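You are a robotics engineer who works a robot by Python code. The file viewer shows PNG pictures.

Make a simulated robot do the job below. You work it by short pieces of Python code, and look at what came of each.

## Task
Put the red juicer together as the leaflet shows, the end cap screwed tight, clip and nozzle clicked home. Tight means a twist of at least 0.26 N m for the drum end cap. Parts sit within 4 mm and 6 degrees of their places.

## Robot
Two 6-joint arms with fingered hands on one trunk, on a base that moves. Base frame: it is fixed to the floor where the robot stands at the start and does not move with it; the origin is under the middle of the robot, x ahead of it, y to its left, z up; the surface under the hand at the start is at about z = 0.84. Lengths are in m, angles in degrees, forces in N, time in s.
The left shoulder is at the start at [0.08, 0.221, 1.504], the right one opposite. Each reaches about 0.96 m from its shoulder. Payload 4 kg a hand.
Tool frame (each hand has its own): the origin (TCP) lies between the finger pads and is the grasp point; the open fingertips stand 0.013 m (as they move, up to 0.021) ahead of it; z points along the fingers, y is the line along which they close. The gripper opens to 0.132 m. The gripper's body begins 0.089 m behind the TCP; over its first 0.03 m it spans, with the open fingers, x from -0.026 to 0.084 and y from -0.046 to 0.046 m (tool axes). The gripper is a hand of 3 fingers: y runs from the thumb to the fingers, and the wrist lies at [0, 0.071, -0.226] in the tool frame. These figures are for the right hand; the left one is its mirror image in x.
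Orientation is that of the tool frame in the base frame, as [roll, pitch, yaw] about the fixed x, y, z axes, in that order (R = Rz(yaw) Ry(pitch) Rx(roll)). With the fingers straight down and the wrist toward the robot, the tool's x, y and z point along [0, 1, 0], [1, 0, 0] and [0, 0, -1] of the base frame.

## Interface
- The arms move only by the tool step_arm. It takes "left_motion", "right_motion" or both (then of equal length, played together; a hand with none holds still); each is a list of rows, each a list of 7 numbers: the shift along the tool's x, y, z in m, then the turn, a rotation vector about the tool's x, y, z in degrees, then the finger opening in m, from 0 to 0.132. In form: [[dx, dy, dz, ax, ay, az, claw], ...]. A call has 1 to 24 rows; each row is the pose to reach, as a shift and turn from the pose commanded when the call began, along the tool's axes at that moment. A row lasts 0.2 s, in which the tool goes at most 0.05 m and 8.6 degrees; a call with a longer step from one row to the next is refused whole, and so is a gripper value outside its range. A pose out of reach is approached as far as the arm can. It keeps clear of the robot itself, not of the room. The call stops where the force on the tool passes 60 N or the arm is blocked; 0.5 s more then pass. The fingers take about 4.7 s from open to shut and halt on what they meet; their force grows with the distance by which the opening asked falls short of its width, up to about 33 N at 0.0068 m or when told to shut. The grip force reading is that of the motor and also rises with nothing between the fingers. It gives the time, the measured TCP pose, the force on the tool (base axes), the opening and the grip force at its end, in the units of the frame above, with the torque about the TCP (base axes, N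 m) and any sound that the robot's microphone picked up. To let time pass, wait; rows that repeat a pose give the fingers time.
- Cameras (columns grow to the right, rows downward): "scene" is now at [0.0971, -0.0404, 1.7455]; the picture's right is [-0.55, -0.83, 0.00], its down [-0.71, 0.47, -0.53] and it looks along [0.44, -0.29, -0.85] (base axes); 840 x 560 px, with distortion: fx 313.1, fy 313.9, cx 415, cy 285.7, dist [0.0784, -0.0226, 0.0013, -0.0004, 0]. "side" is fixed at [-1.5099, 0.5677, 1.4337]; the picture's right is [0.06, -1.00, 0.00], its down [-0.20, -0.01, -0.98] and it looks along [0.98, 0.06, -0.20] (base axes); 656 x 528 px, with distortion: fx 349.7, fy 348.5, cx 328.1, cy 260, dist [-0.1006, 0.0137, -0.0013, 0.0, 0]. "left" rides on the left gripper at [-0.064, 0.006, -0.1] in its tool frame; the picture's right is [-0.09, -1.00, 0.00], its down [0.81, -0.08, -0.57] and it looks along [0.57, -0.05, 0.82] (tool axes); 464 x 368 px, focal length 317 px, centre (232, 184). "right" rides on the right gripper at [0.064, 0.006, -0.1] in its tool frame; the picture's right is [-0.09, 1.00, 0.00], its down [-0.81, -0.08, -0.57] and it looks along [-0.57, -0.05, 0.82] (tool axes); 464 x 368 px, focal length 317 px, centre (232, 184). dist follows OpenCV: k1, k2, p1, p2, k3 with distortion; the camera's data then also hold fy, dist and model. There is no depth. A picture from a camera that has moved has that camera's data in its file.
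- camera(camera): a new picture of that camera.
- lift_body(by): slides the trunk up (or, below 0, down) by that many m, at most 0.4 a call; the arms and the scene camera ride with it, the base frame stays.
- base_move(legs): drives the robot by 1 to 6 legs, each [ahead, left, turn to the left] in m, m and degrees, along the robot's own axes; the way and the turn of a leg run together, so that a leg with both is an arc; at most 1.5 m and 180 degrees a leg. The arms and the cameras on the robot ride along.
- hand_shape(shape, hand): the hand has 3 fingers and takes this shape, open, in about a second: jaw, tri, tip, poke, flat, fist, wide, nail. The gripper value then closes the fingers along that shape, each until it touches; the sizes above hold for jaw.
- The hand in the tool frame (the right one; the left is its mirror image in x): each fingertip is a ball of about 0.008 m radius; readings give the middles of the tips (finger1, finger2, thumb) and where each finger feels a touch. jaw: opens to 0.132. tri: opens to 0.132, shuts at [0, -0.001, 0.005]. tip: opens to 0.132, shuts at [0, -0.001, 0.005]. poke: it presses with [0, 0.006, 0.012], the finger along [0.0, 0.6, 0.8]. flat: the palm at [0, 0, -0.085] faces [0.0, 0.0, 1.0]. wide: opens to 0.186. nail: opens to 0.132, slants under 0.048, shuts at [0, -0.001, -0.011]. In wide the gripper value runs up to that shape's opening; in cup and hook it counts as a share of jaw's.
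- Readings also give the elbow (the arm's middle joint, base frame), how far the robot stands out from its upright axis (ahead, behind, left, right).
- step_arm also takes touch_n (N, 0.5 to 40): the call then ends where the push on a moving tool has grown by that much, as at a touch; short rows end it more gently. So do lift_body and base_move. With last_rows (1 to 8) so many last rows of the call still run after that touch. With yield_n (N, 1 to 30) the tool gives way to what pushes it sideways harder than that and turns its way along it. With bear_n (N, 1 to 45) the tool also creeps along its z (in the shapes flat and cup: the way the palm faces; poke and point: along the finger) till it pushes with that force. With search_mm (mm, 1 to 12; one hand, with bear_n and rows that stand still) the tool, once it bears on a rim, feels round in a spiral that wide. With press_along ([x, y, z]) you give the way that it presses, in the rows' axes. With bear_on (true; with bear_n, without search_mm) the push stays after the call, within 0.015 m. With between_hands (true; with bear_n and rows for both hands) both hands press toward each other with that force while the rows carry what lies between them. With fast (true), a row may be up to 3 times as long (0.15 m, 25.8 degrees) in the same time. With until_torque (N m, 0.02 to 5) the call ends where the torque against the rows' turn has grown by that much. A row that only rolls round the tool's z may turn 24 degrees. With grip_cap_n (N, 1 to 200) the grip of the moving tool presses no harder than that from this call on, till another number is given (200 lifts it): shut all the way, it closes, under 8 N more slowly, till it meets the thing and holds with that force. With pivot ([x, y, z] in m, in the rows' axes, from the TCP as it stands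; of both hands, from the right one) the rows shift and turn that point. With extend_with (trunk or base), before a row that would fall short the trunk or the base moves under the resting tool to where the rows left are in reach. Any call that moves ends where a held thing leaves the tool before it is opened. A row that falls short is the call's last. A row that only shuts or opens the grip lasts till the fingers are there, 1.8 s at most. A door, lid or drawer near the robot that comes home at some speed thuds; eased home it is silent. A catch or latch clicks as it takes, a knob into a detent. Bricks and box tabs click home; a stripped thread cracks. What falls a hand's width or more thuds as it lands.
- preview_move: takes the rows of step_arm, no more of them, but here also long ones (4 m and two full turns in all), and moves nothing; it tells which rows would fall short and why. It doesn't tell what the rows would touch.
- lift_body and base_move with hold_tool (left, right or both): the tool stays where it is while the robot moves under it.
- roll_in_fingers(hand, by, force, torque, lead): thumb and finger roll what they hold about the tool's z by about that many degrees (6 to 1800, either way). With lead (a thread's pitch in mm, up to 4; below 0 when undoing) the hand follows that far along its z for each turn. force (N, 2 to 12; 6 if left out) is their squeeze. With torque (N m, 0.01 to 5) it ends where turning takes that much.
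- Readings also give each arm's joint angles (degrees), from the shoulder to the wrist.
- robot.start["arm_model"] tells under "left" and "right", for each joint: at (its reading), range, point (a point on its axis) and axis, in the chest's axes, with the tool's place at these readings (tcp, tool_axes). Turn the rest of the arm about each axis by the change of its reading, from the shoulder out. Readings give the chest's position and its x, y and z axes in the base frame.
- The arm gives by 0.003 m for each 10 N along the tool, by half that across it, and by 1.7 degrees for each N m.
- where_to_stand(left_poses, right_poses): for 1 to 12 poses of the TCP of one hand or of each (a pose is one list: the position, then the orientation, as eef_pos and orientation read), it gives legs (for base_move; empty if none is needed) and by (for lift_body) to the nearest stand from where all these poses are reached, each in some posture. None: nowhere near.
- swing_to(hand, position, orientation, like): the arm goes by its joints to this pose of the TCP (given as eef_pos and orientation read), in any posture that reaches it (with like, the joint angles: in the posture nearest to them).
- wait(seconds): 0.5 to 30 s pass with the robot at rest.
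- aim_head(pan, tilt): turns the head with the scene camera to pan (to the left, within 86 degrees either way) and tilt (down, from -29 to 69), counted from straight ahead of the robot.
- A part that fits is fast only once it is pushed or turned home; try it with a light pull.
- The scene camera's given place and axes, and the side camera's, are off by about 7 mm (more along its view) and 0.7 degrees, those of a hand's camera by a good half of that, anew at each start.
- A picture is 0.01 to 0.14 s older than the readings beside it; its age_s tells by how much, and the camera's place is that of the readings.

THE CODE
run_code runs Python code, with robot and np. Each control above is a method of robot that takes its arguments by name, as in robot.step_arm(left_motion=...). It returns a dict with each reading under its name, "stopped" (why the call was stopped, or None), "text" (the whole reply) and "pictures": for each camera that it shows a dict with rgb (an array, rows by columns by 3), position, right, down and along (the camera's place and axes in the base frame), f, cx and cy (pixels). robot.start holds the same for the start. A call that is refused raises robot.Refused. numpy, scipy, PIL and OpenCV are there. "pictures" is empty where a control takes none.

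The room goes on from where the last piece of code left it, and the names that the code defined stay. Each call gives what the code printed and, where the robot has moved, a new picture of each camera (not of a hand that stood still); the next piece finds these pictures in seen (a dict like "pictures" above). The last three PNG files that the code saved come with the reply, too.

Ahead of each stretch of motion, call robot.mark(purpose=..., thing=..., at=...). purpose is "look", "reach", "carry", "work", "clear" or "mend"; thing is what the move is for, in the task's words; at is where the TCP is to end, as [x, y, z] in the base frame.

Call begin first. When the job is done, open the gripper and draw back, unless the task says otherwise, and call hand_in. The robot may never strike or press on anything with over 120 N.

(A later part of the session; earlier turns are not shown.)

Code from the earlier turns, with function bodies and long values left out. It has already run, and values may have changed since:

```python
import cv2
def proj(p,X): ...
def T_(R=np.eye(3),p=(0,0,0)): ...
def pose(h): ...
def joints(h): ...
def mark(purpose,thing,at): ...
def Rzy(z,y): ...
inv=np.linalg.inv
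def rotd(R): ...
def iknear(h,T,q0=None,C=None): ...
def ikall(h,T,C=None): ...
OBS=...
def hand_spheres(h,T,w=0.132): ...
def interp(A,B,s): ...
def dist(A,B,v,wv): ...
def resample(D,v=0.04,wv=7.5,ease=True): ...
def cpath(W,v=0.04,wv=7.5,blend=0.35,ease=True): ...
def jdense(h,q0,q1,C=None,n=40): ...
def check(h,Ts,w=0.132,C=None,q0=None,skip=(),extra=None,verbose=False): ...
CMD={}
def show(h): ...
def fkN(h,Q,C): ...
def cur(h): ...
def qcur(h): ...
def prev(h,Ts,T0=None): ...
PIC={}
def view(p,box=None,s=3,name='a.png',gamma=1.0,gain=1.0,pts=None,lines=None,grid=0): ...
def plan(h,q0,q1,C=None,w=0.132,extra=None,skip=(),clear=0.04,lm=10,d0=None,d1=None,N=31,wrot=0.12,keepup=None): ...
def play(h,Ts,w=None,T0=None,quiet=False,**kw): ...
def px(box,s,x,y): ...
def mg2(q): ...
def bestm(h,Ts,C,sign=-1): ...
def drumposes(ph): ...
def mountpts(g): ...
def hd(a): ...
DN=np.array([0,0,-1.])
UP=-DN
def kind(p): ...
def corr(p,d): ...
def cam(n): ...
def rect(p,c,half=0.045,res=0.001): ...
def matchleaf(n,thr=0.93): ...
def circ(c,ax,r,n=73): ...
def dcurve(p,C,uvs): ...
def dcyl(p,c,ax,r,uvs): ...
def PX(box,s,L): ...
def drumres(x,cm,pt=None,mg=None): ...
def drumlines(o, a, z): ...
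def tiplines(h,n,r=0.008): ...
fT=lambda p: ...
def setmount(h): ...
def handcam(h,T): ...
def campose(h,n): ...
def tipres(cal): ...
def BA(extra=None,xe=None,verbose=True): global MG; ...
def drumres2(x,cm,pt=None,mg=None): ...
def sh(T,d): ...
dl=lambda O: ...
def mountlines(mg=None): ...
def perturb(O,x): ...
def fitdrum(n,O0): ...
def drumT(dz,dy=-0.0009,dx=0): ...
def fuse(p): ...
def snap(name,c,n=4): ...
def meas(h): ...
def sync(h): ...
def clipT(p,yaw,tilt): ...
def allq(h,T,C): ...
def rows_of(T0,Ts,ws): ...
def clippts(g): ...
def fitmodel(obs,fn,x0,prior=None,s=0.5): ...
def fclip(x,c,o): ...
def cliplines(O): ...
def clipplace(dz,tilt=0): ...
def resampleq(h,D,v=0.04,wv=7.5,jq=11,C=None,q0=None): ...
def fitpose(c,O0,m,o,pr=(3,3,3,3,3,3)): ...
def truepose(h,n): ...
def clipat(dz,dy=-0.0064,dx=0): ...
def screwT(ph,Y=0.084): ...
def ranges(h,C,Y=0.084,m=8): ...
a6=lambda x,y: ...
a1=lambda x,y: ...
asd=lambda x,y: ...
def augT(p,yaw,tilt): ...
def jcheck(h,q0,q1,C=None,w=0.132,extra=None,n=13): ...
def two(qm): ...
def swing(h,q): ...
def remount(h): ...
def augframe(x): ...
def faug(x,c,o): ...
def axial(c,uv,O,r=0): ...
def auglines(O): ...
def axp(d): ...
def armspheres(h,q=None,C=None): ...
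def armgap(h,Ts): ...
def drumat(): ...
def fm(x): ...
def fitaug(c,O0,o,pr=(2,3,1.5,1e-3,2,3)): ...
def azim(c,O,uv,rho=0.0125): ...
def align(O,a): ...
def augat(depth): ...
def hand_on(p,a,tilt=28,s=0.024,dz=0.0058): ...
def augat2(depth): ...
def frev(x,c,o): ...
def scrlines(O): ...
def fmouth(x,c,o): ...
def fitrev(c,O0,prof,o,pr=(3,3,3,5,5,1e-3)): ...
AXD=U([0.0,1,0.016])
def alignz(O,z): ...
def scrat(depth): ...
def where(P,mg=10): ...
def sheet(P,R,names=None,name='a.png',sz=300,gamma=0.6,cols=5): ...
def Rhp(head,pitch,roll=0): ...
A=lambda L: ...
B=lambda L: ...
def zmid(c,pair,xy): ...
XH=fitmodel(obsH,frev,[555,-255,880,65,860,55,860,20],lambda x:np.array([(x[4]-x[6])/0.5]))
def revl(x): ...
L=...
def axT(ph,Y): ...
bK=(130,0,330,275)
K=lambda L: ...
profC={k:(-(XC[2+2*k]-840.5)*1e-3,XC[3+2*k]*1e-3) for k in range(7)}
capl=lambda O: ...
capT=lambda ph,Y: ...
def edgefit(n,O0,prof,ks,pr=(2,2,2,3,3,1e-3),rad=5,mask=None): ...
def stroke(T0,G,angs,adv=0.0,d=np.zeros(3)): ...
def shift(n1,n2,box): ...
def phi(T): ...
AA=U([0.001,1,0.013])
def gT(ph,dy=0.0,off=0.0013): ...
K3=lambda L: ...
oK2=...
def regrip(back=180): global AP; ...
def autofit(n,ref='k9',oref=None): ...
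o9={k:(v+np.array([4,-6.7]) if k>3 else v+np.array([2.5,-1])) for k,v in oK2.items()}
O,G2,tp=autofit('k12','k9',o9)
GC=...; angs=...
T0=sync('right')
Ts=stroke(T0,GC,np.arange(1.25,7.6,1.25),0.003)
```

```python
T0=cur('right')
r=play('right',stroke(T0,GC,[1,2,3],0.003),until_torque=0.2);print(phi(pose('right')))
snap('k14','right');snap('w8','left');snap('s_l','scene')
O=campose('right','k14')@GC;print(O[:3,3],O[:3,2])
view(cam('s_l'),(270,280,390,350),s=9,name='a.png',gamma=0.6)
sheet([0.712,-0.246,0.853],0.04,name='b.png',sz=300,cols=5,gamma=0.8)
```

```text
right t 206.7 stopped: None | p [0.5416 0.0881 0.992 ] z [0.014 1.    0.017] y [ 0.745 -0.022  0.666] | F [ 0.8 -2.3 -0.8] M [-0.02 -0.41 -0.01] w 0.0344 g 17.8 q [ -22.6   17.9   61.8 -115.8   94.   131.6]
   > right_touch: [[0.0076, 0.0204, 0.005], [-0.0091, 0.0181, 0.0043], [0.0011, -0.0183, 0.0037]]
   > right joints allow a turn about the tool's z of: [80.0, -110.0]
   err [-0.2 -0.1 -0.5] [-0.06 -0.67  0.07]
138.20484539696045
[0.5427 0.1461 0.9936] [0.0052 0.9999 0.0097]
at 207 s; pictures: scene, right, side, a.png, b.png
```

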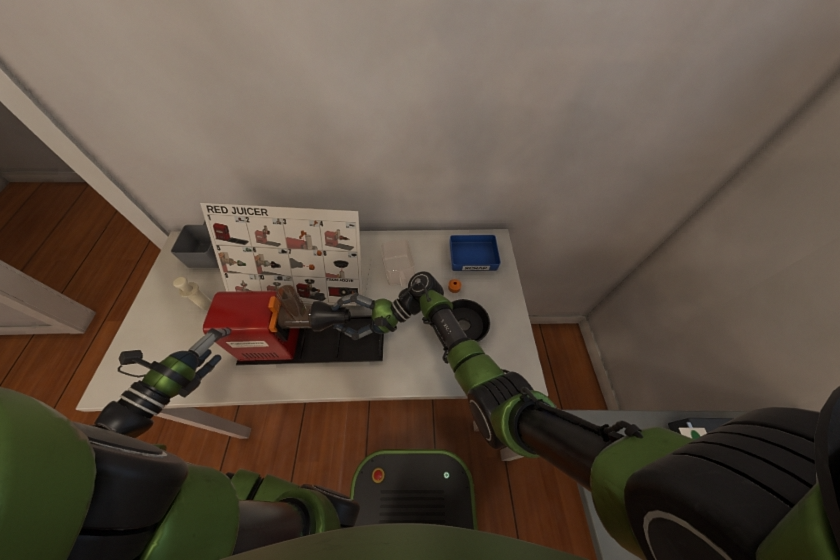

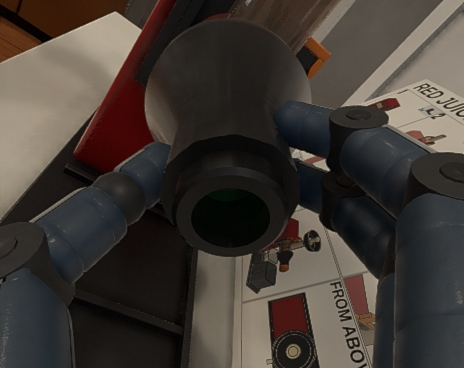

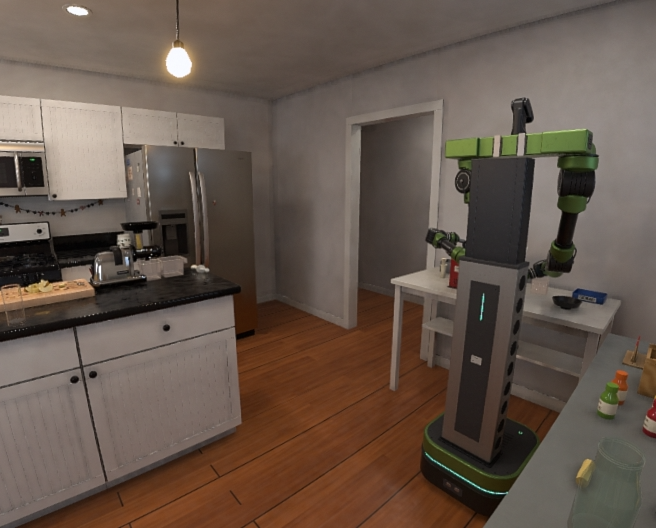

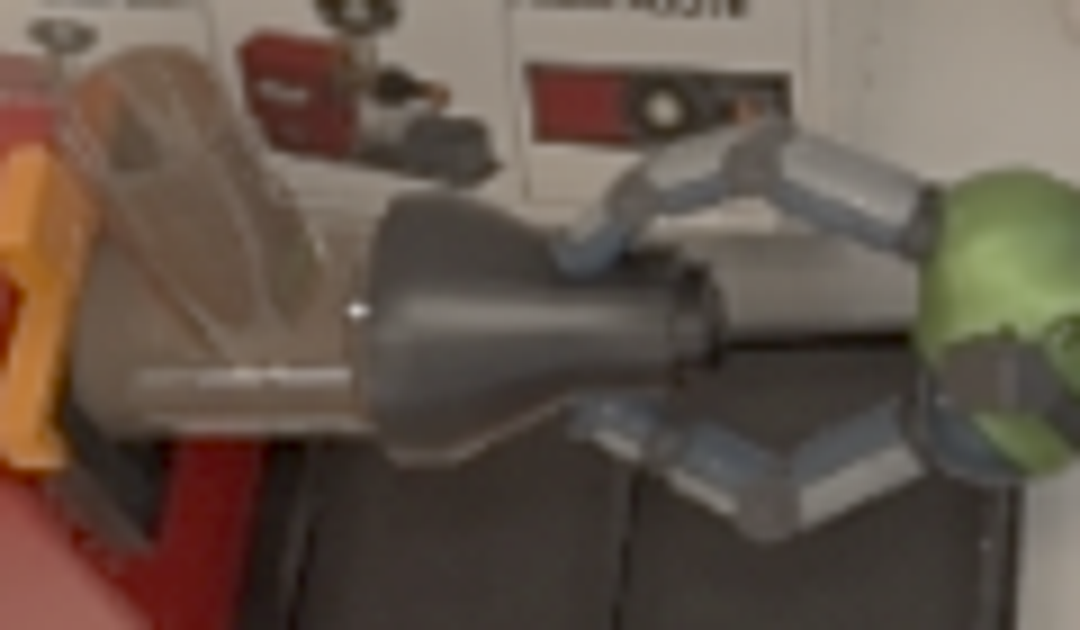

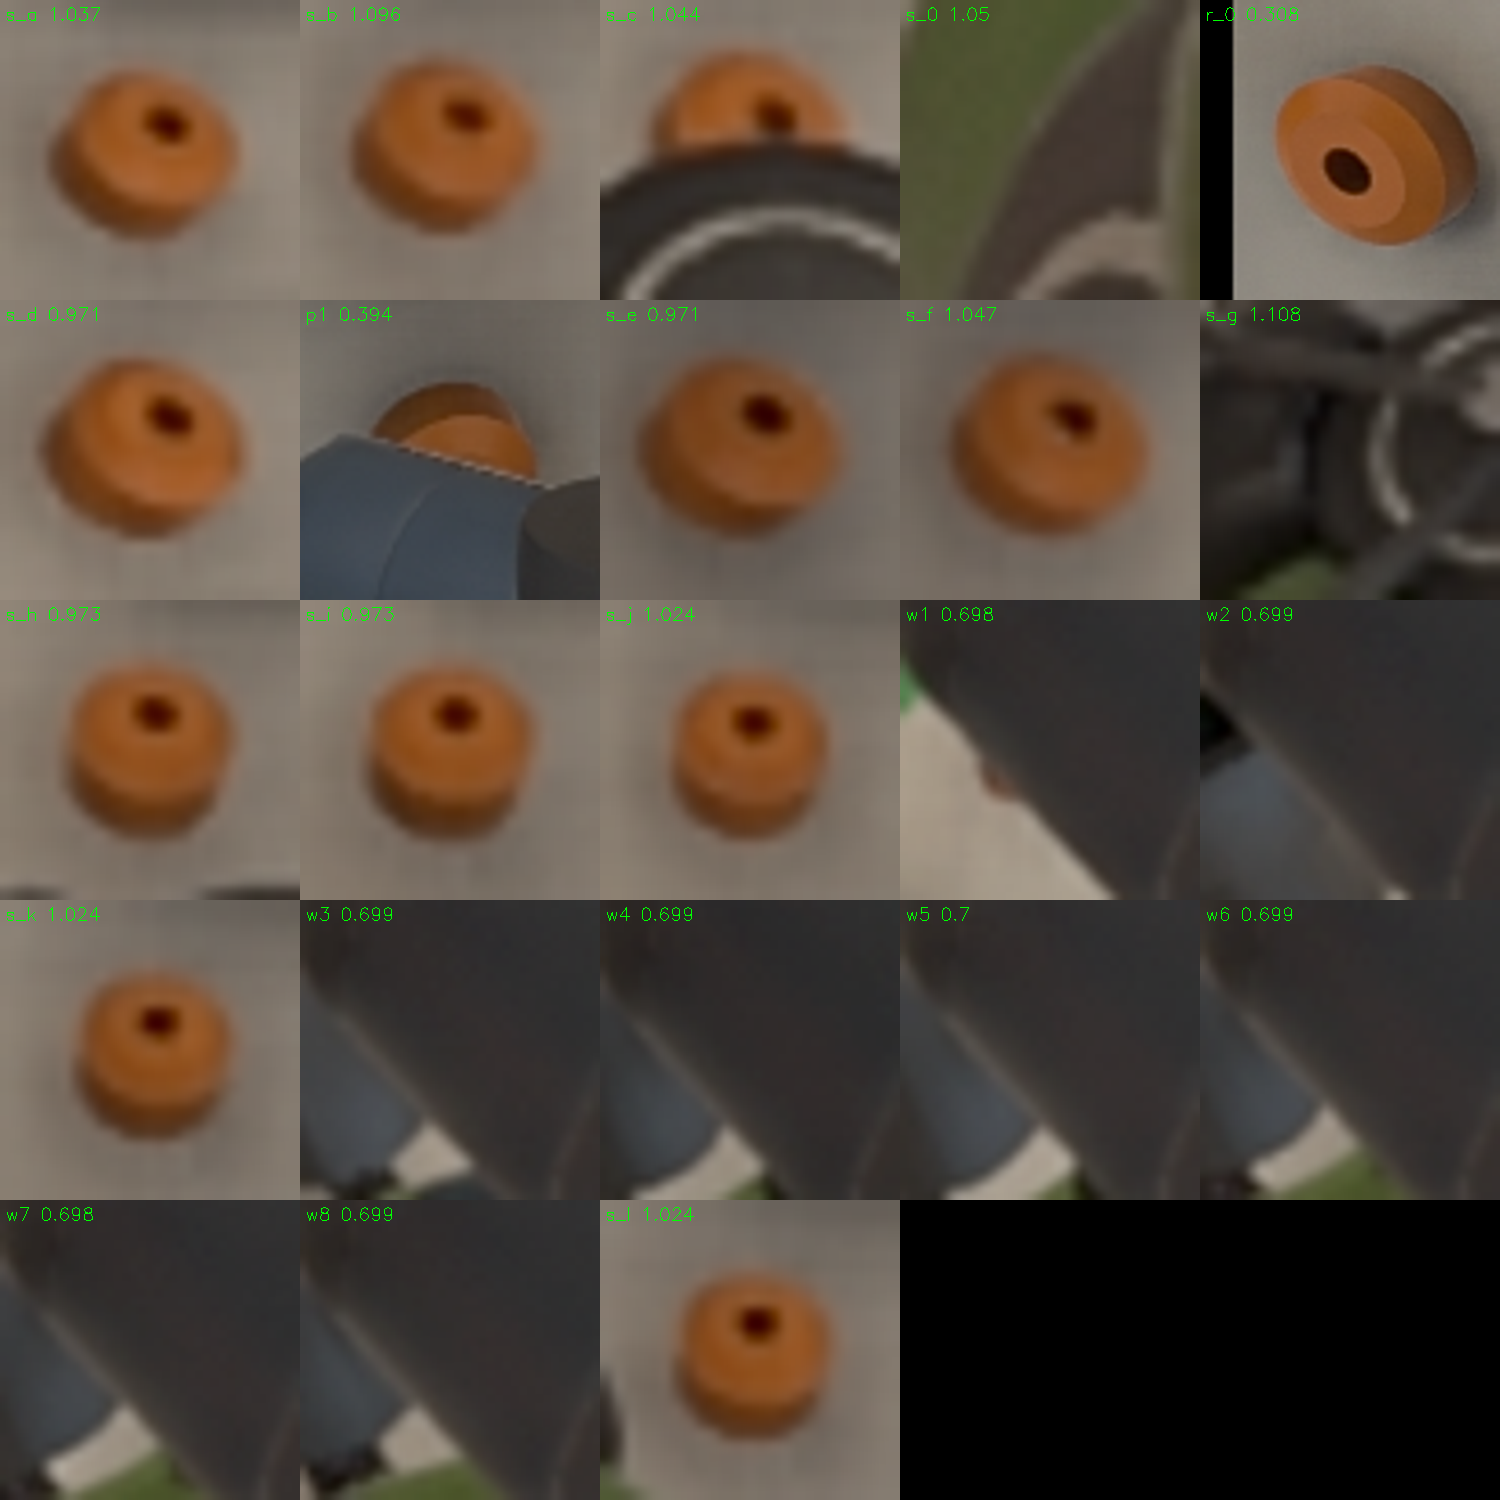

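```python
OBS.pop('cap');OBS['screen']=([0.521,0.06,0.971],[0.565,0.1,1.015]);OBS['screen2']=([0.504,0.1,0.954],[0.582,0.147,1.032]);OBS['noz']=([0.69,-0.268,0.84],[0.734,-0.224,0.867])
NP=np.array([0.712,-0.2465,0.8405])
T0=cur('right');TB=sh(T0,-AA*0.05);qB=iknear('right',TB,joints('right'));print(qB)
nozx=[[0,0,0.003,0.022]]
ends=[(ph,q) for ph in (-20,20,90) for q in ikall('right',axT(ph,0.025))]
print([(ph,q.round(0)) for ph,q in ends])
for yaw in (110,140,250,275):
    T=T_(Rzy(DN,hd(yaw)),NP+[0,0,0.055])
    for q in ikall('right',T):
        if iknear('right',sh(T,[0,0,-0.042]),q) is None: continue
        D1=plan('right',qB,q,w=0.06)
        print(yaw,q.round(0),len(resample(D1)),L(D1),[(ph,int(np.sign(qe[4])),len(resample(plan('right',q,qe,w=0.04,skip=('noz',))))) for ph,qe in ends if abs(qe[3]+qe[5]-q[3]-q[5])<150])
```

```text
[ -16.6605   15.5279   64.7986 -116.9491   99.9755  130.1235]
[(-20, array([-20.,   0.,  72., 132., -45., 121.])), (-20, array([-20.,   0.,  72., -48.,  45., -59.])), (20, array([ -20.,   -2.,   83.,   82.,  -32., -162.])), (20, array([-20.,  -2.,  83., -98.,  32.,  18.])), (90, array([-17.,   6.,  81.,  50., -76., -82.])), (90, array([ -17.,    6.,   81., -130.,   76.,   98.]))]
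110 [-15.  31.  56. -40. -84. -93.] 32 (np.float64(0.36), 231) [(-20, 1, 18), (20, -1, 15), (20, 1, 18), (90, -1, 14), (90, 1, 26)]
110 [-15.  31.  56. 140.  84.  87.] 35 (np.float64(0.38), 254) [(-20, -1, 18)]
140 [ -13.   24.   67.  -34.  -68. -121.] 33 (np.float64(0.36), 234) [(-20, 1, 17), (20, -1, 14), (20, 1, 18), (90, -1, 15), (90, 1, 26)]
140 [-13.  24.  67. 146.  68.  59.] 33 (np.float64(0.38), 237) [(-20, -1, 17)]
250 [ -1.  27.  62.  39. -76. 105.] 27 (np.float64(0.35), 193) [(-20, -1, 15)]
250 [  -1.   27.   62. -141.   76.  -75.] 29 (np.float64(0.36), 204) [(-20, 1, 15), (20, -1, 24), (20, 1, 18)]
275 [ -1.  34.  51.  40. -89.  83.] 27 (np.float64(0.35), 193) [(-20, -1, 17)]
275 [  -1.   34.   51. -140.   89.  -97.] 31 (np.float64(0.36), 222) [(-20, 1, 17)]
at 207 s; pictures: none, as the robot has not moved
```

```python
mark('clear','end cap',TB[:3,3])
r=play('right',[T0,interp(T0,TB,0.25),interp(T0,TB,0.7),TB],w=[0.053,0.056,0.058,0.058],grip_cap_n=200)
snap('n0','right')
TA=T_(Rzy(DN,hd(250)),NP+[0,0,0.055]);qA=[q for q in ikall('right',TA) if q[4]<0][0]
D=plan('right',joints('right'),qA,w=0.06,clear=0.05,d1=DN)
Ts=resampleq('right',D,v=0.04,wv=8);q=check('right',Ts,0.06,verbose=True)
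view(cam('n0'),(130,0,330,200),s=5,name='a.png',gamma=0.55,lines=mountlines())
```

```text
right t 209.0 stopped: None | p [0.5432 0.0376 0.9923] z [0.016 1.    0.018] y [ 0.755 -0.024  0.656] | F [-0.7  1.6 -0.4] M [ 0.01 -0.02 -0.02] w 0.0575 g 0.0 q [ -16.7   15.2   65.4 -116.7  100.   130.5]
   > right joints allow a turn about the tool's z of: [60.0, -120.0]
   err [ 1.5 -0.6  0.4] [ 0.01  0.13 -0.  ]
0 [0.5425 0.0298 0.9913] [ -16.   13.   67. -115.   98.  131.] (0.0154, 'screen', 2)
1 [0.549  0.0141 0.9888] [ -14.    9.   70. -111.   93.  133.] (0.0256, 'screen', 2)
2 [ 0.5546 -0.0008  0.9878] [ -13.    5.   73. -107.   88.  135.] (0.0359, 'screen', 2)
3 [ 0.5597 -0.0137  0.9875] [ -12.    2.   75. -103.   83.  136.] (0.0444, 'screen', 2)
4 [ 0.5648 -0.0245  0.9874] [-12.  -1.  77. -99.  76. 137.] (0.0488, 'hopper', 16)
5 [ 0.5703 -0.034   0.9868] [-13.  -4.  78. -94.  69. 138.] (0.0479, 'hopper', 16)
6 [ 0.5765 -0.0429  0.9852] [-15.  -6.  79. -89.  62. 138.] (0.0493, 'hopper', 16)
7 [ 0.5835 -0.0524  0.9826] [-17.  -8.  80. -83.  54. 138.] (0.052, 'hopper', 16)
8 [ 0.591 -0.063  0.979] [-20.  -9.  81. -76.  45. 137.] (0.0554, 'hopper', 16)
9 [ 0.5989 -0.0748  0.9751] [-23. -10.  81. -69.  37. 136.] (0.0589, 'hopper', 16)
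10 [ 0.6069 -0.0877  0.9714] [-25. -10.  82. -62.  29. 134.] (0.0628, 'hopper', 16)
11 [ 0.6148 -0.1013  0.9684] [-28. -11.  84. -54.  21. 132.] (0.0674, 'hopper', 16)
12 [ 0.6226 -0.1152  0.9662] [-30. -10.  86. -46.  13. 129.] (0.0664, 'hopper', 4)
13 [ 0.6304 -0.129   0.9643] [-31. -10.  88. -39.   5. 128.] (0.0625, 'hopper', 4)
14 [ 0.6384 -0.1424  0.9621] [-31.  -9.  90. -25.  -4. 120.] (0.058, 'hopper', 1)
15 [ 0.6465 -0.1552  0.9593] [-30.  -8.  93. -19. -13. 118.] (0.0547, 'hopper', 1)
16 [ 0.6548 -0.1674  0.9564] [-28.  -6.  95. -12. -22. 116.] (0.0495, 'clear', 2)
17 [ 0.6632 -0.1791  0.9536] [-26.  -3.  96.  -5. -31. 114.] (0.0472, 'clear', 2)
18 [ 0.6721 -0.1907  0.9513] [-23.  -0.  96.   1. -40. 112.] (0.0488, 'hopper', 1)
19 [ 0.6814 -0.2027  0.949 ] [-19.   3.  96.   8. -49. 110.] (0.0489, 'hopper', 1)
20 [ 0.6912 -0.215   0.9455] [-15.   7.  93.  14. -56. 109.] (0.0493, 'hopper', 1)
21 [ 0.7006 -0.2266  0.9392] [-11.  12.  89.  20. -63. 108.] (0.0487, 'hopper', 1)
22 [ 0.7084 -0.236   0.929 ] [ -8.  16.  83.  26. -68. 107.] (0.046, 'hopper', 1)
23 [ 0.713  -0.242   0.9154] [ -5.  21.  75.  31. -72. 106.] (0.0346, 'noz', 1)
24 [ 0.7138 -0.2449  0.9015] [ -2.  25.  66.  36. -75. 105.] (0.0216, 'noz', 1)
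25 [ 0.7129 -0.2458  0.8958] [ -1.  28.  61.  39. -76. 105.] (0.0164, 'noz', 1)
rows 26 margin (17.2, 0) clear (0.0154, 'screen', 2, 0) max joint step 13.3 end [ -1.  28.  61.  39. -76. 105.]
at 209 s; pictures: scene, right, side, a.png
```

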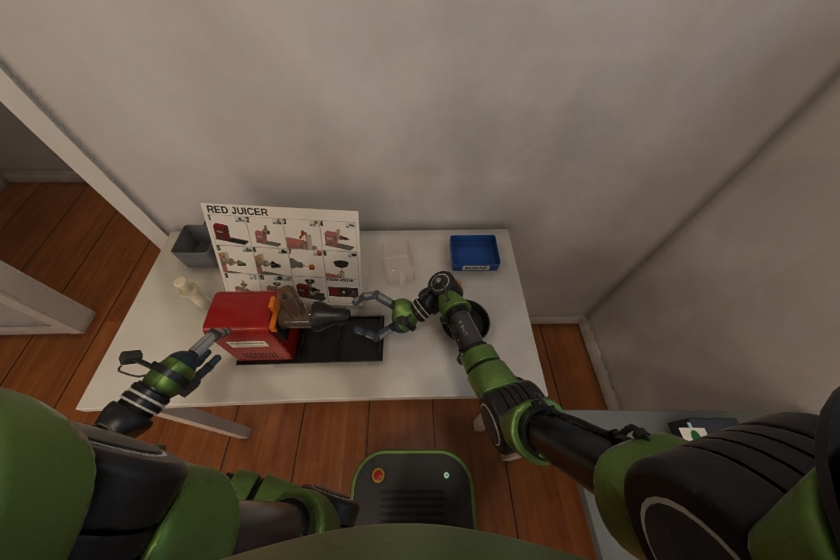

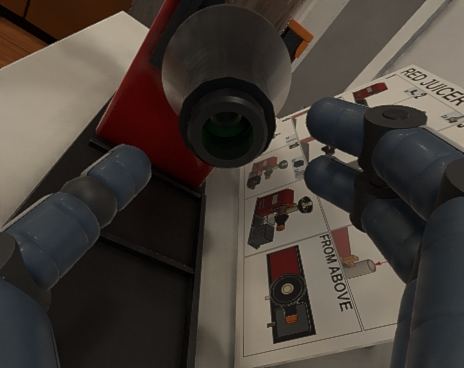

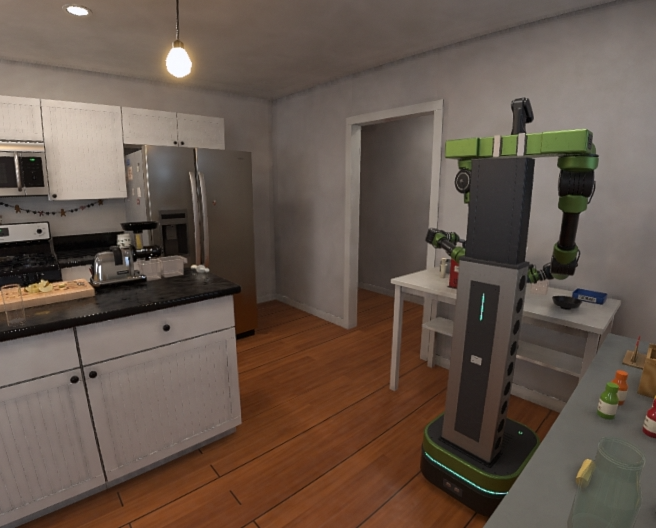

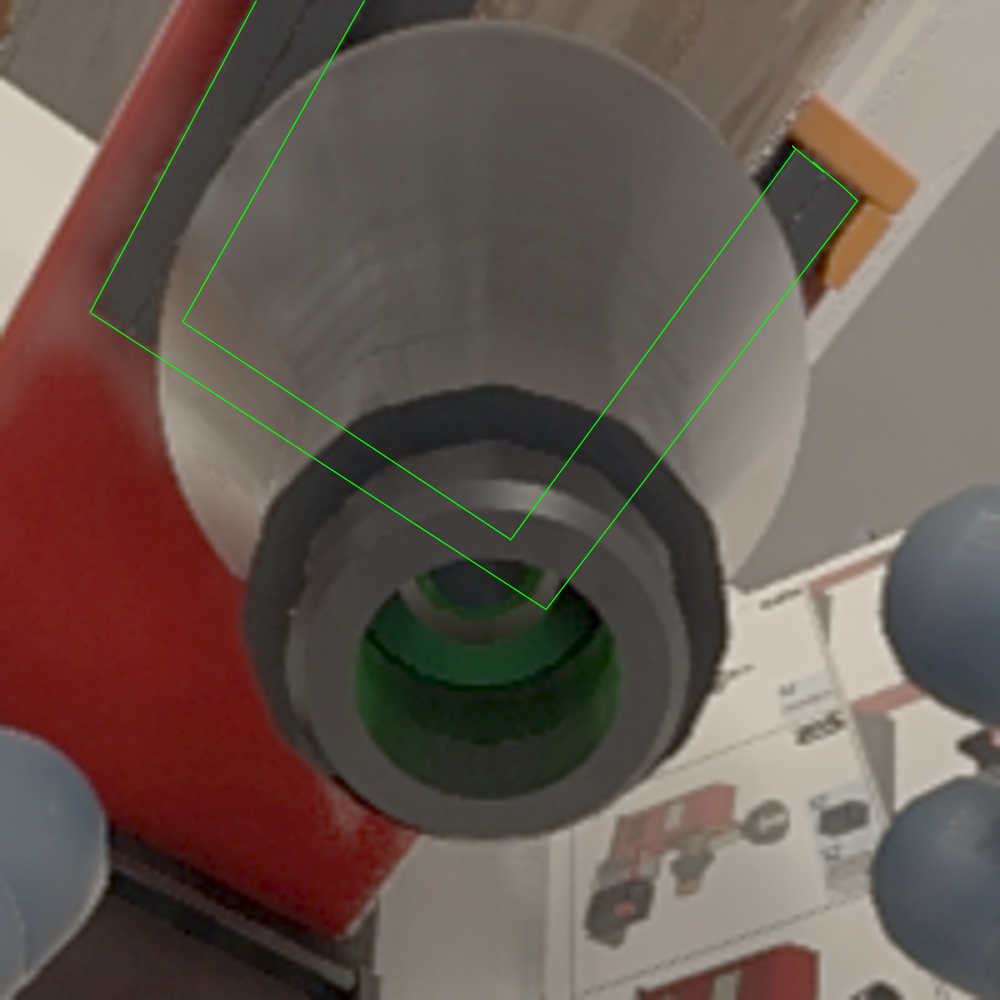

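```python
N5=lambda L:PX((130,0,330,200),5,L)
o={0:N5([(485,19),(380,35),(590,37)]),1:N5([(159,375),(185,495),(225,558),(808,375),(785,500),(745,562)]),4:N5([(487,509),(370,552),(305,675),(365,795),(487,841),(610,797),(668,675),(608,555)]),5:N5([(487,558),(400,588),(357,675),(400,768),(487,800),(578,768),(619,675),(578,592)])}
OCAP=edgefit('n0',T_(Rzy(AA,UP),[0.543,0.145,0.9935]),profC,o,rad=1.5);SPG=OCAP[:3,3]+OCAP[:3,2]*profC[4][0];print(OCAP[:3,3],OCAP[:3,2],SPG)
mark('reach','nozzle',NP+[0,0,0.015])
r=play('right',Ts,w=0.06)
snap('n1','right');bN=(160,40,300,180);view(cam('n1'),bN,s=7,name='a.png',gamma=0.8)
```

```text
[ 0.26  0.43  0.11 -0.15  0.16  0.  ] [-0.6 -0.2  0.6  0.5 -0.2 -0.1 -0.   0.  -0.   0.2  0.4  0.4  0.4  0.2 -0.7  0.6  0.1 -0.4 -0.3 -0.4 -0.3 -0.3 -0.   0.1 -0.5]
[0.5427 0.1451 0.9939] [-0.0017  0.9999  0.0156] [0.5429 0.059  0.9926]
right t 216.2 stopped: None | p [ 0.7122 -0.2435  0.8929] z [ 0.006  0.005 -1.   ] y [-0.344 -0.939 -0.007] | F [-1.6 -1.3  0. ] M [ 0.    0.01 -0.01] w 0.0595 g 0.1 q [ -1.6  26.8  62.5  38.6 -76.1 105.3]
   > right joints allow a turn about the tool's z of: [50.0, -70.0]
   err [-0.6  2.3 -2.9] [ 0.13 -0.07 -0.11]
at 216 s; pictures: scene, right, side, a.png
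```

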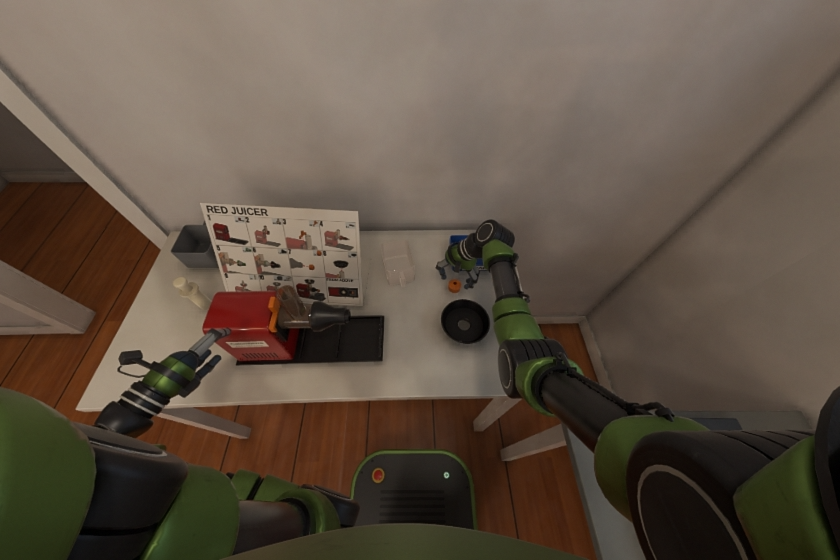

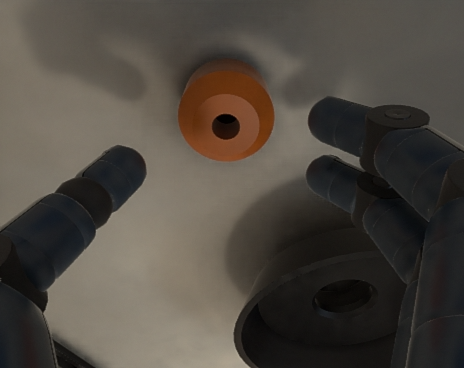

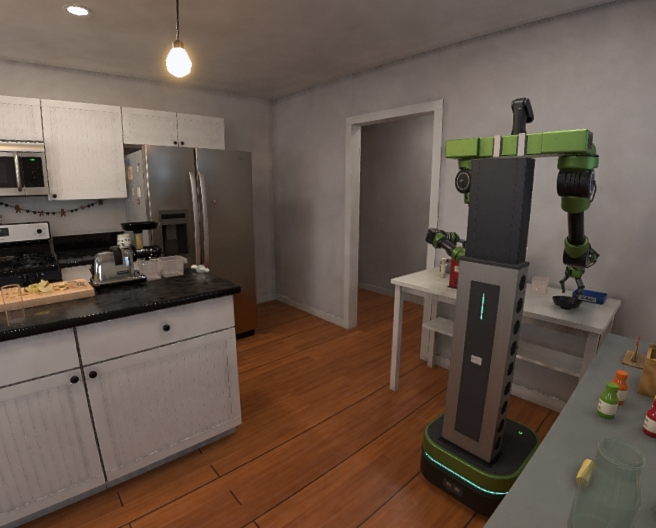

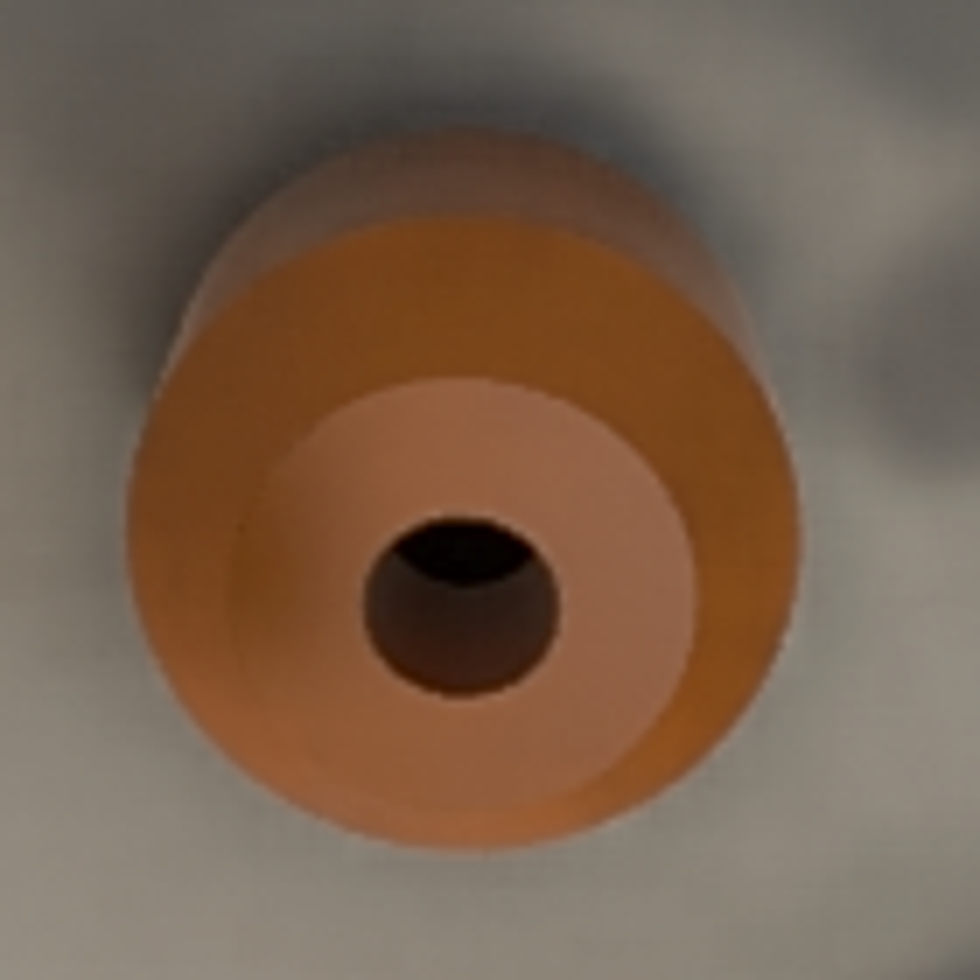

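```python
N7=lambda L:PX(bN,7,L)
oN={0:N7([(465,127),(350,150),(250,222),(195,310),(580,150),(680,220),(745,320)]),1:N7([(465,213),(330,240),(200,330),(126,530),(165,685),(290,807),(465,853),(640,803),(765,675),(802,535),(730,335),(600,240)]),2:N7([(462,376),(340,408),(229,590),(590,410),(680,510),(696,595),(640,735)]),3:N7([(462,516),(364,607),(462,698),(559,607),(393,543),(531,543),(393,671),(531,671)])}
XN=fitmodel({'n1':oN},frev,[712,-246.5,840.5,21,858,21,866,14,866,6],lambda x:np.array([(x[2]-840.5)/0.3,(x[5]-x[3])/0.1,(x[6]-x[8])/0.05]))
print(campose('right','n1')[:3,3],pose('right')[:3,3])
view(cam('n1'),bN,s=5,name='a.png',gamma=0.8,lines=revl(XN))
uv=proj(cam('r_0'),NP)[0];view(cam('r_0'),(0,int(uv[1])-40,90,int(uv[1])+50),s=7,name='b.png',gamma=0.8,lines=revl(XN))
view(cam('n1'),(220,200,464,368),s=4,name='c.png',gamma=0.45,lines=revl(XH))
```

```text
[ 716.53 -244.17  840.5    20.72  860.56   20.86  867.49   13.93  867.5     5.8 ] 
+- [0.65 0.57 0.3  0.24 0.81 0.17 0.76 0.13 0.76 0.09] max res px 0.7 nz 0.02
[ 0.7135 -0.2431  0.8928] [ 0.7122 -0.2435  0.8929]
at 216 s; pictures: a.png, b.png, c.png
```

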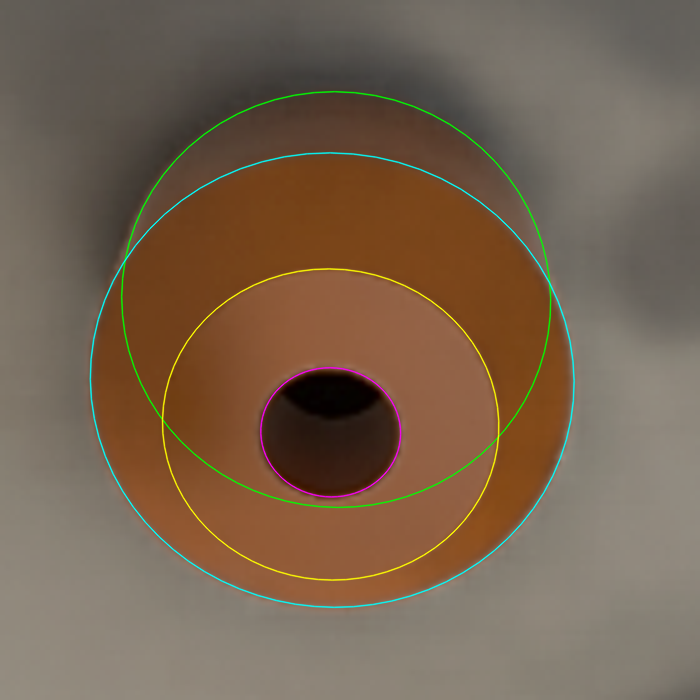

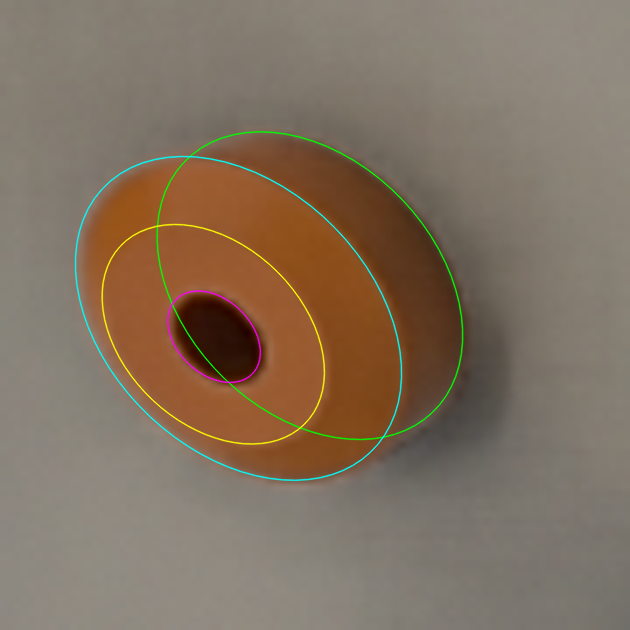

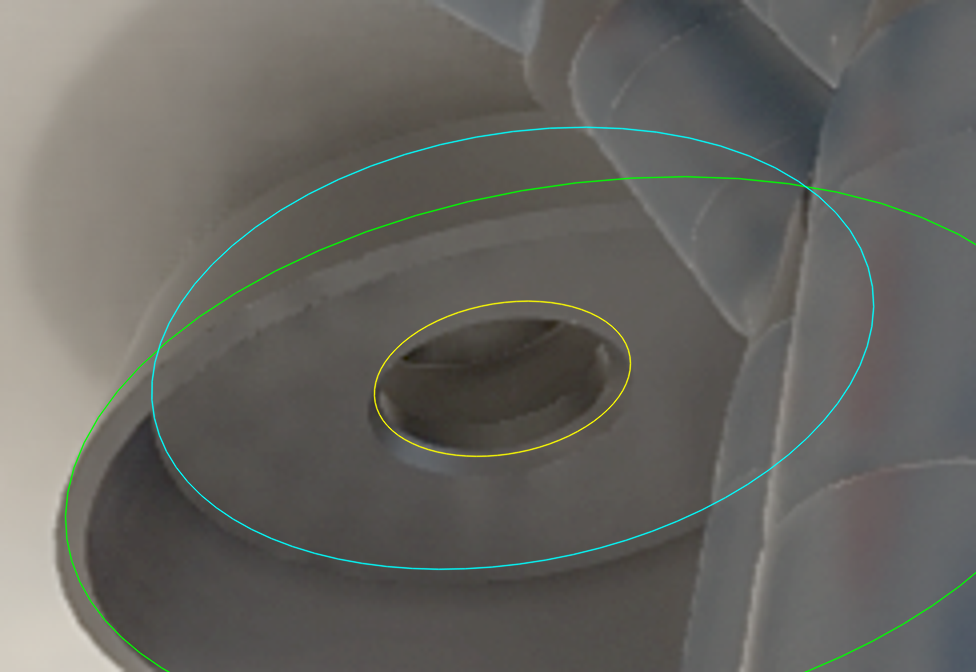

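```python
NP=np.r_[XN[:2]*1e-3,0.8405];CMD['right']=T0=campose('right','n1')
TG=T_(Rzy(DN,hd(250)),NP+[0,0,0.0185])@T_(np.eye(3),[0,-0.0015,0])
Ts=cpath([T0,sh(TG,[0,0,0.018]),TG],v=0.012)
r=play('right',Ts,w=list(np.linspace(0.06,0.052,len(Ts))),touch_n=6)
if not r['bad']:
    r=play('right',[TG,TG],w=0.026,grip_cap_n=28)
    snap('n2','right');view(cam('n2'),(130,90,330,270),s=5,name='a.png',gamma=0.8,lines=revl(XN))
    T1=sh(TG,[0,0,0.02]);T2=axT(-18,0.01);T3=axT(-18,0.032)
    q1=iknear('right',T1,joints('right'));q2=[q for q in ikall('right',T2) if q[4]<0][0]
    D=plan('right',q1,q2,w=0.04,extra=nozx,skip=('noz',),d0=UP,d1=AXD,clear=0.045)
    Ts=resampleq('right',[TG]+D+[interp(T2,T3,.5),T3],v=0.03,wv=7.5)
    q=check('right',Ts,0.04,skip=('noz',),extra=nozx,verbose=True)
```

```text
right t 217.9 stopped: None | p [ 0.7156 -0.2448  0.8597] z [-0.006  0.004 -1.   ] y [-0.342 -0.94  -0.002] | F [ 1.1 -0.4  0.1] M [0.   0.03 0.03] w 0.0532 g 0.0 q [ -1.6  29.1  53.2  39.8 -71.1 101.1]
   > right joints allow a turn about the tool's z of: [50.0, -40.0]
   err [-1.4 -2.   0.7] [ 0.23  0.34 -0.  ]
right t 219.0 stopped: None | p [ 0.7153 -0.2447  0.8596] z [-0.006  0.004 -1.   ] y [-0.342 -0.94  -0.002] | F [0.2 0.1 0.3] M [0.   0.04 0.01] w 0.0357 g 28.3 q [ -1.6  29.   53.3  39.8 -71.1 101.1]
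   > left_mean force: [-0.04, 0.08, 0.23]
   > right_mean force: [0.09, -0.26, 0.07]
   > right_touch: [[0.0095, 0.0201, 0.0055], [-0.0088, 0.0186, 0.005], [0.0015, -0.0173, 0.0036]]
   > right joints allow a turn about the tool's z of: [50.0, -40.0]
   err [-1.8 -2.   0.6] [ 0.23  0.34 -0.  ]
0 [ 0.7177 -0.2423  0.8732] [ -2.  29.  55.  40. -72. 102.] (0.0082, 'table', 19)
1 [ 0.718  -0.2383  0.9003] [ -0.  29.  59.  43. -75. 106.] (0.0353, 'table', 19)
2 [ 0.7137 -0.2266  0.9205] [  1.  28.  62.  49. -77. 110.] (0.0438, 'hopper', 1)
3 [ 0.7055 -0.2092  0.9339] [  2.  27.  64.  55. -78. 113.] (0.0441, 'hopper', 1)
4 [ 0.6944 -0.1896  0.9436] [  2.  25.  66.  61. -77. 116.] (0.0441, 'hopper', 1)
5 [ 0.6804 -0.1701  0.9511] [  2.  23.  68.  66. -76. 119.] (0.0442, 'clear', 2)
6 [ 0.6643 -0.1514  0.957 ] [  2.  20.  70.  72. -74. 122.] (0.0441, 'hopper', 0)
7 [ 0.6481 -0.1331  0.9617] [  1.  17.  72.  77. -72. 124.] (0.0551, 'hopper', 0)
8 [ 0.6336 -0.1149  0.9657] [  0.  14.  73.  83. -69. 126.] (0.0603, 'hopper', 3)
9 [ 0.6196 -0.0971  0.9693] [ -1.  12.  73.  89. -67. 127.] (0.07, 'hopper', 3)
10 [ 0.6041 -0.0798  0.9726] [ -2.   9.  73.  95. -64. 128.] (0.0601, 'hopper', 14)
11 [ 0.5854 -0.0621  0.9764] [ -4.   6.  75. 101. -60. 128.] (0.0508, 'hopper', 14)
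12 [ 0.5655 -0.0431  0.9819] [ -7.   2.  77. 108. -55. 129.] (0.0497, 'hopper', 14)
13 [ 0.5513 -0.023   0.988 ] [-11.  -0.  77. 115. -51. 128.] (0.0526, 'hopper', 18)
14 [ 0.5451 -0.0035  0.9915] [-15.  -1.  75. 123. -48. 127.] (0.0385, 'screen', 19)
15 [0.5428 0.0177 0.9913] [-19.  -0.  73. 130. -44. 125.] (0.0173, 'screen', 19)
16 [0.5426 0.032  0.9914] [-21.   1.  72. 132. -43. 123.] (0.003, 'screen', 19)
rows 17 margin (32.2, 16) clear (0.003, 'screen', 19, 16) max joint step 8.0 end [-21.   1.  72. 132. -43. 123.]
at 219 s; pictures: scene, right, side, a.png
```

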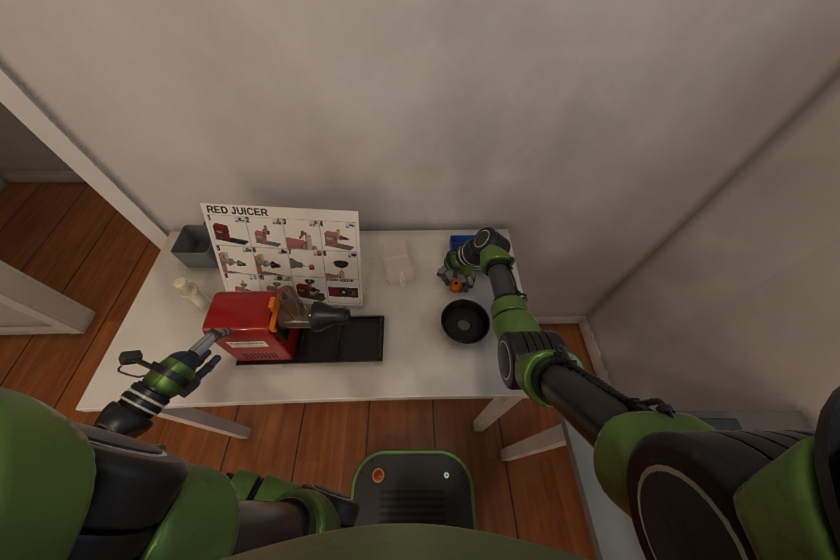

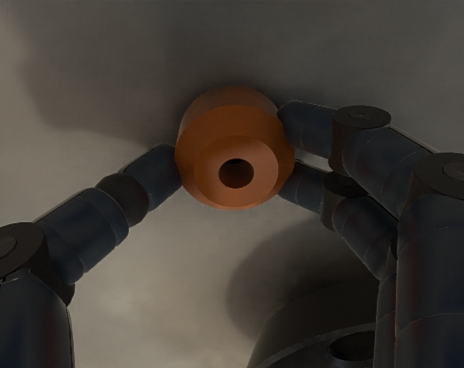

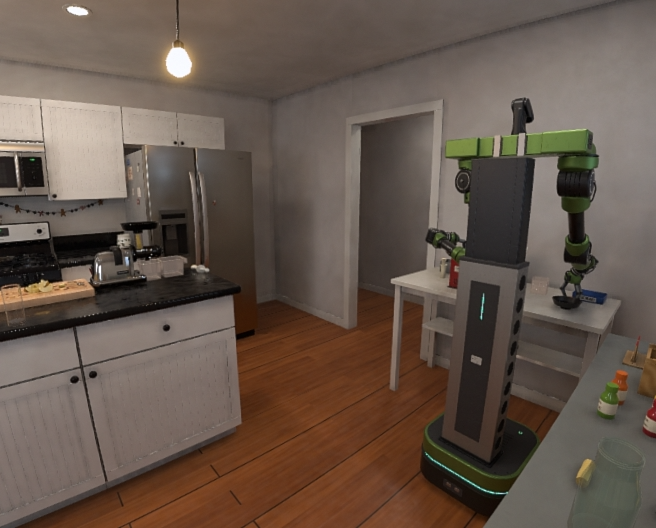

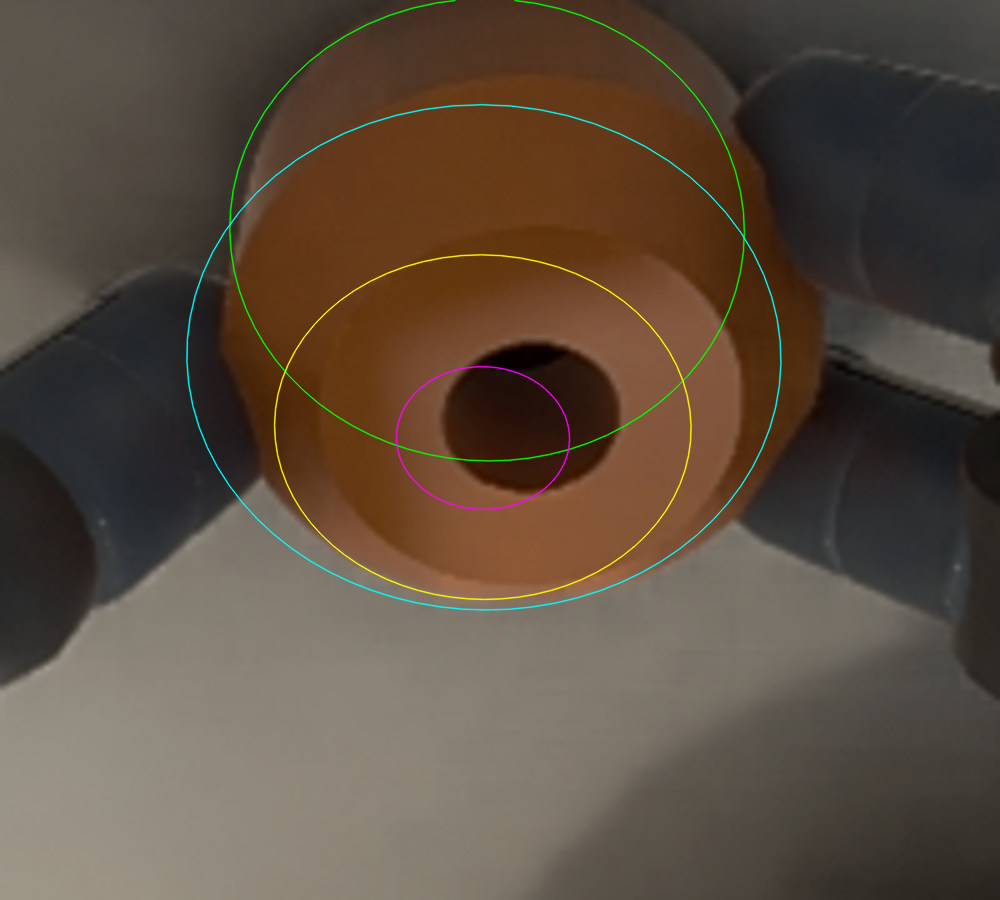

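```python
mark('carry','nozzle',axT(0,0.05)[:3,3]);r=play('right',Ts)
snap('n3','right');snap('w9','left');snap('s_m','scene')
bM=(140,0,320,220);view(cam('n3'),bM,s=5,name='a.png',gamma=0.55,lines=capl(OCAP))
```

```text
right t 222.9 stopped: None | p [0.5423 0.0306 0.9916] z [0.003 1.    0.012] y [-0.952  0.007 -0.305] | F [ 0.6 -0.6 -0.4] M [ 0.02 -0.04 -0.01] w 0.0355 g 28.1 q [-21.1  -0.1  73.  131.3 -42.4 123.9]
   > right_touch: [[0.0098, 0.0207, 0.0047], [-0.0088, 0.019, 0.005], [0.0017, -0.0165, 0.0031]]
   > right joints allow a turn about the tool's z of: [20.0, -100.0]
   err [-0.3 -1.4  0.2] [-0.24  0.21 -0.19]
at 223 s; pictures: scene, right, side, a.png
```

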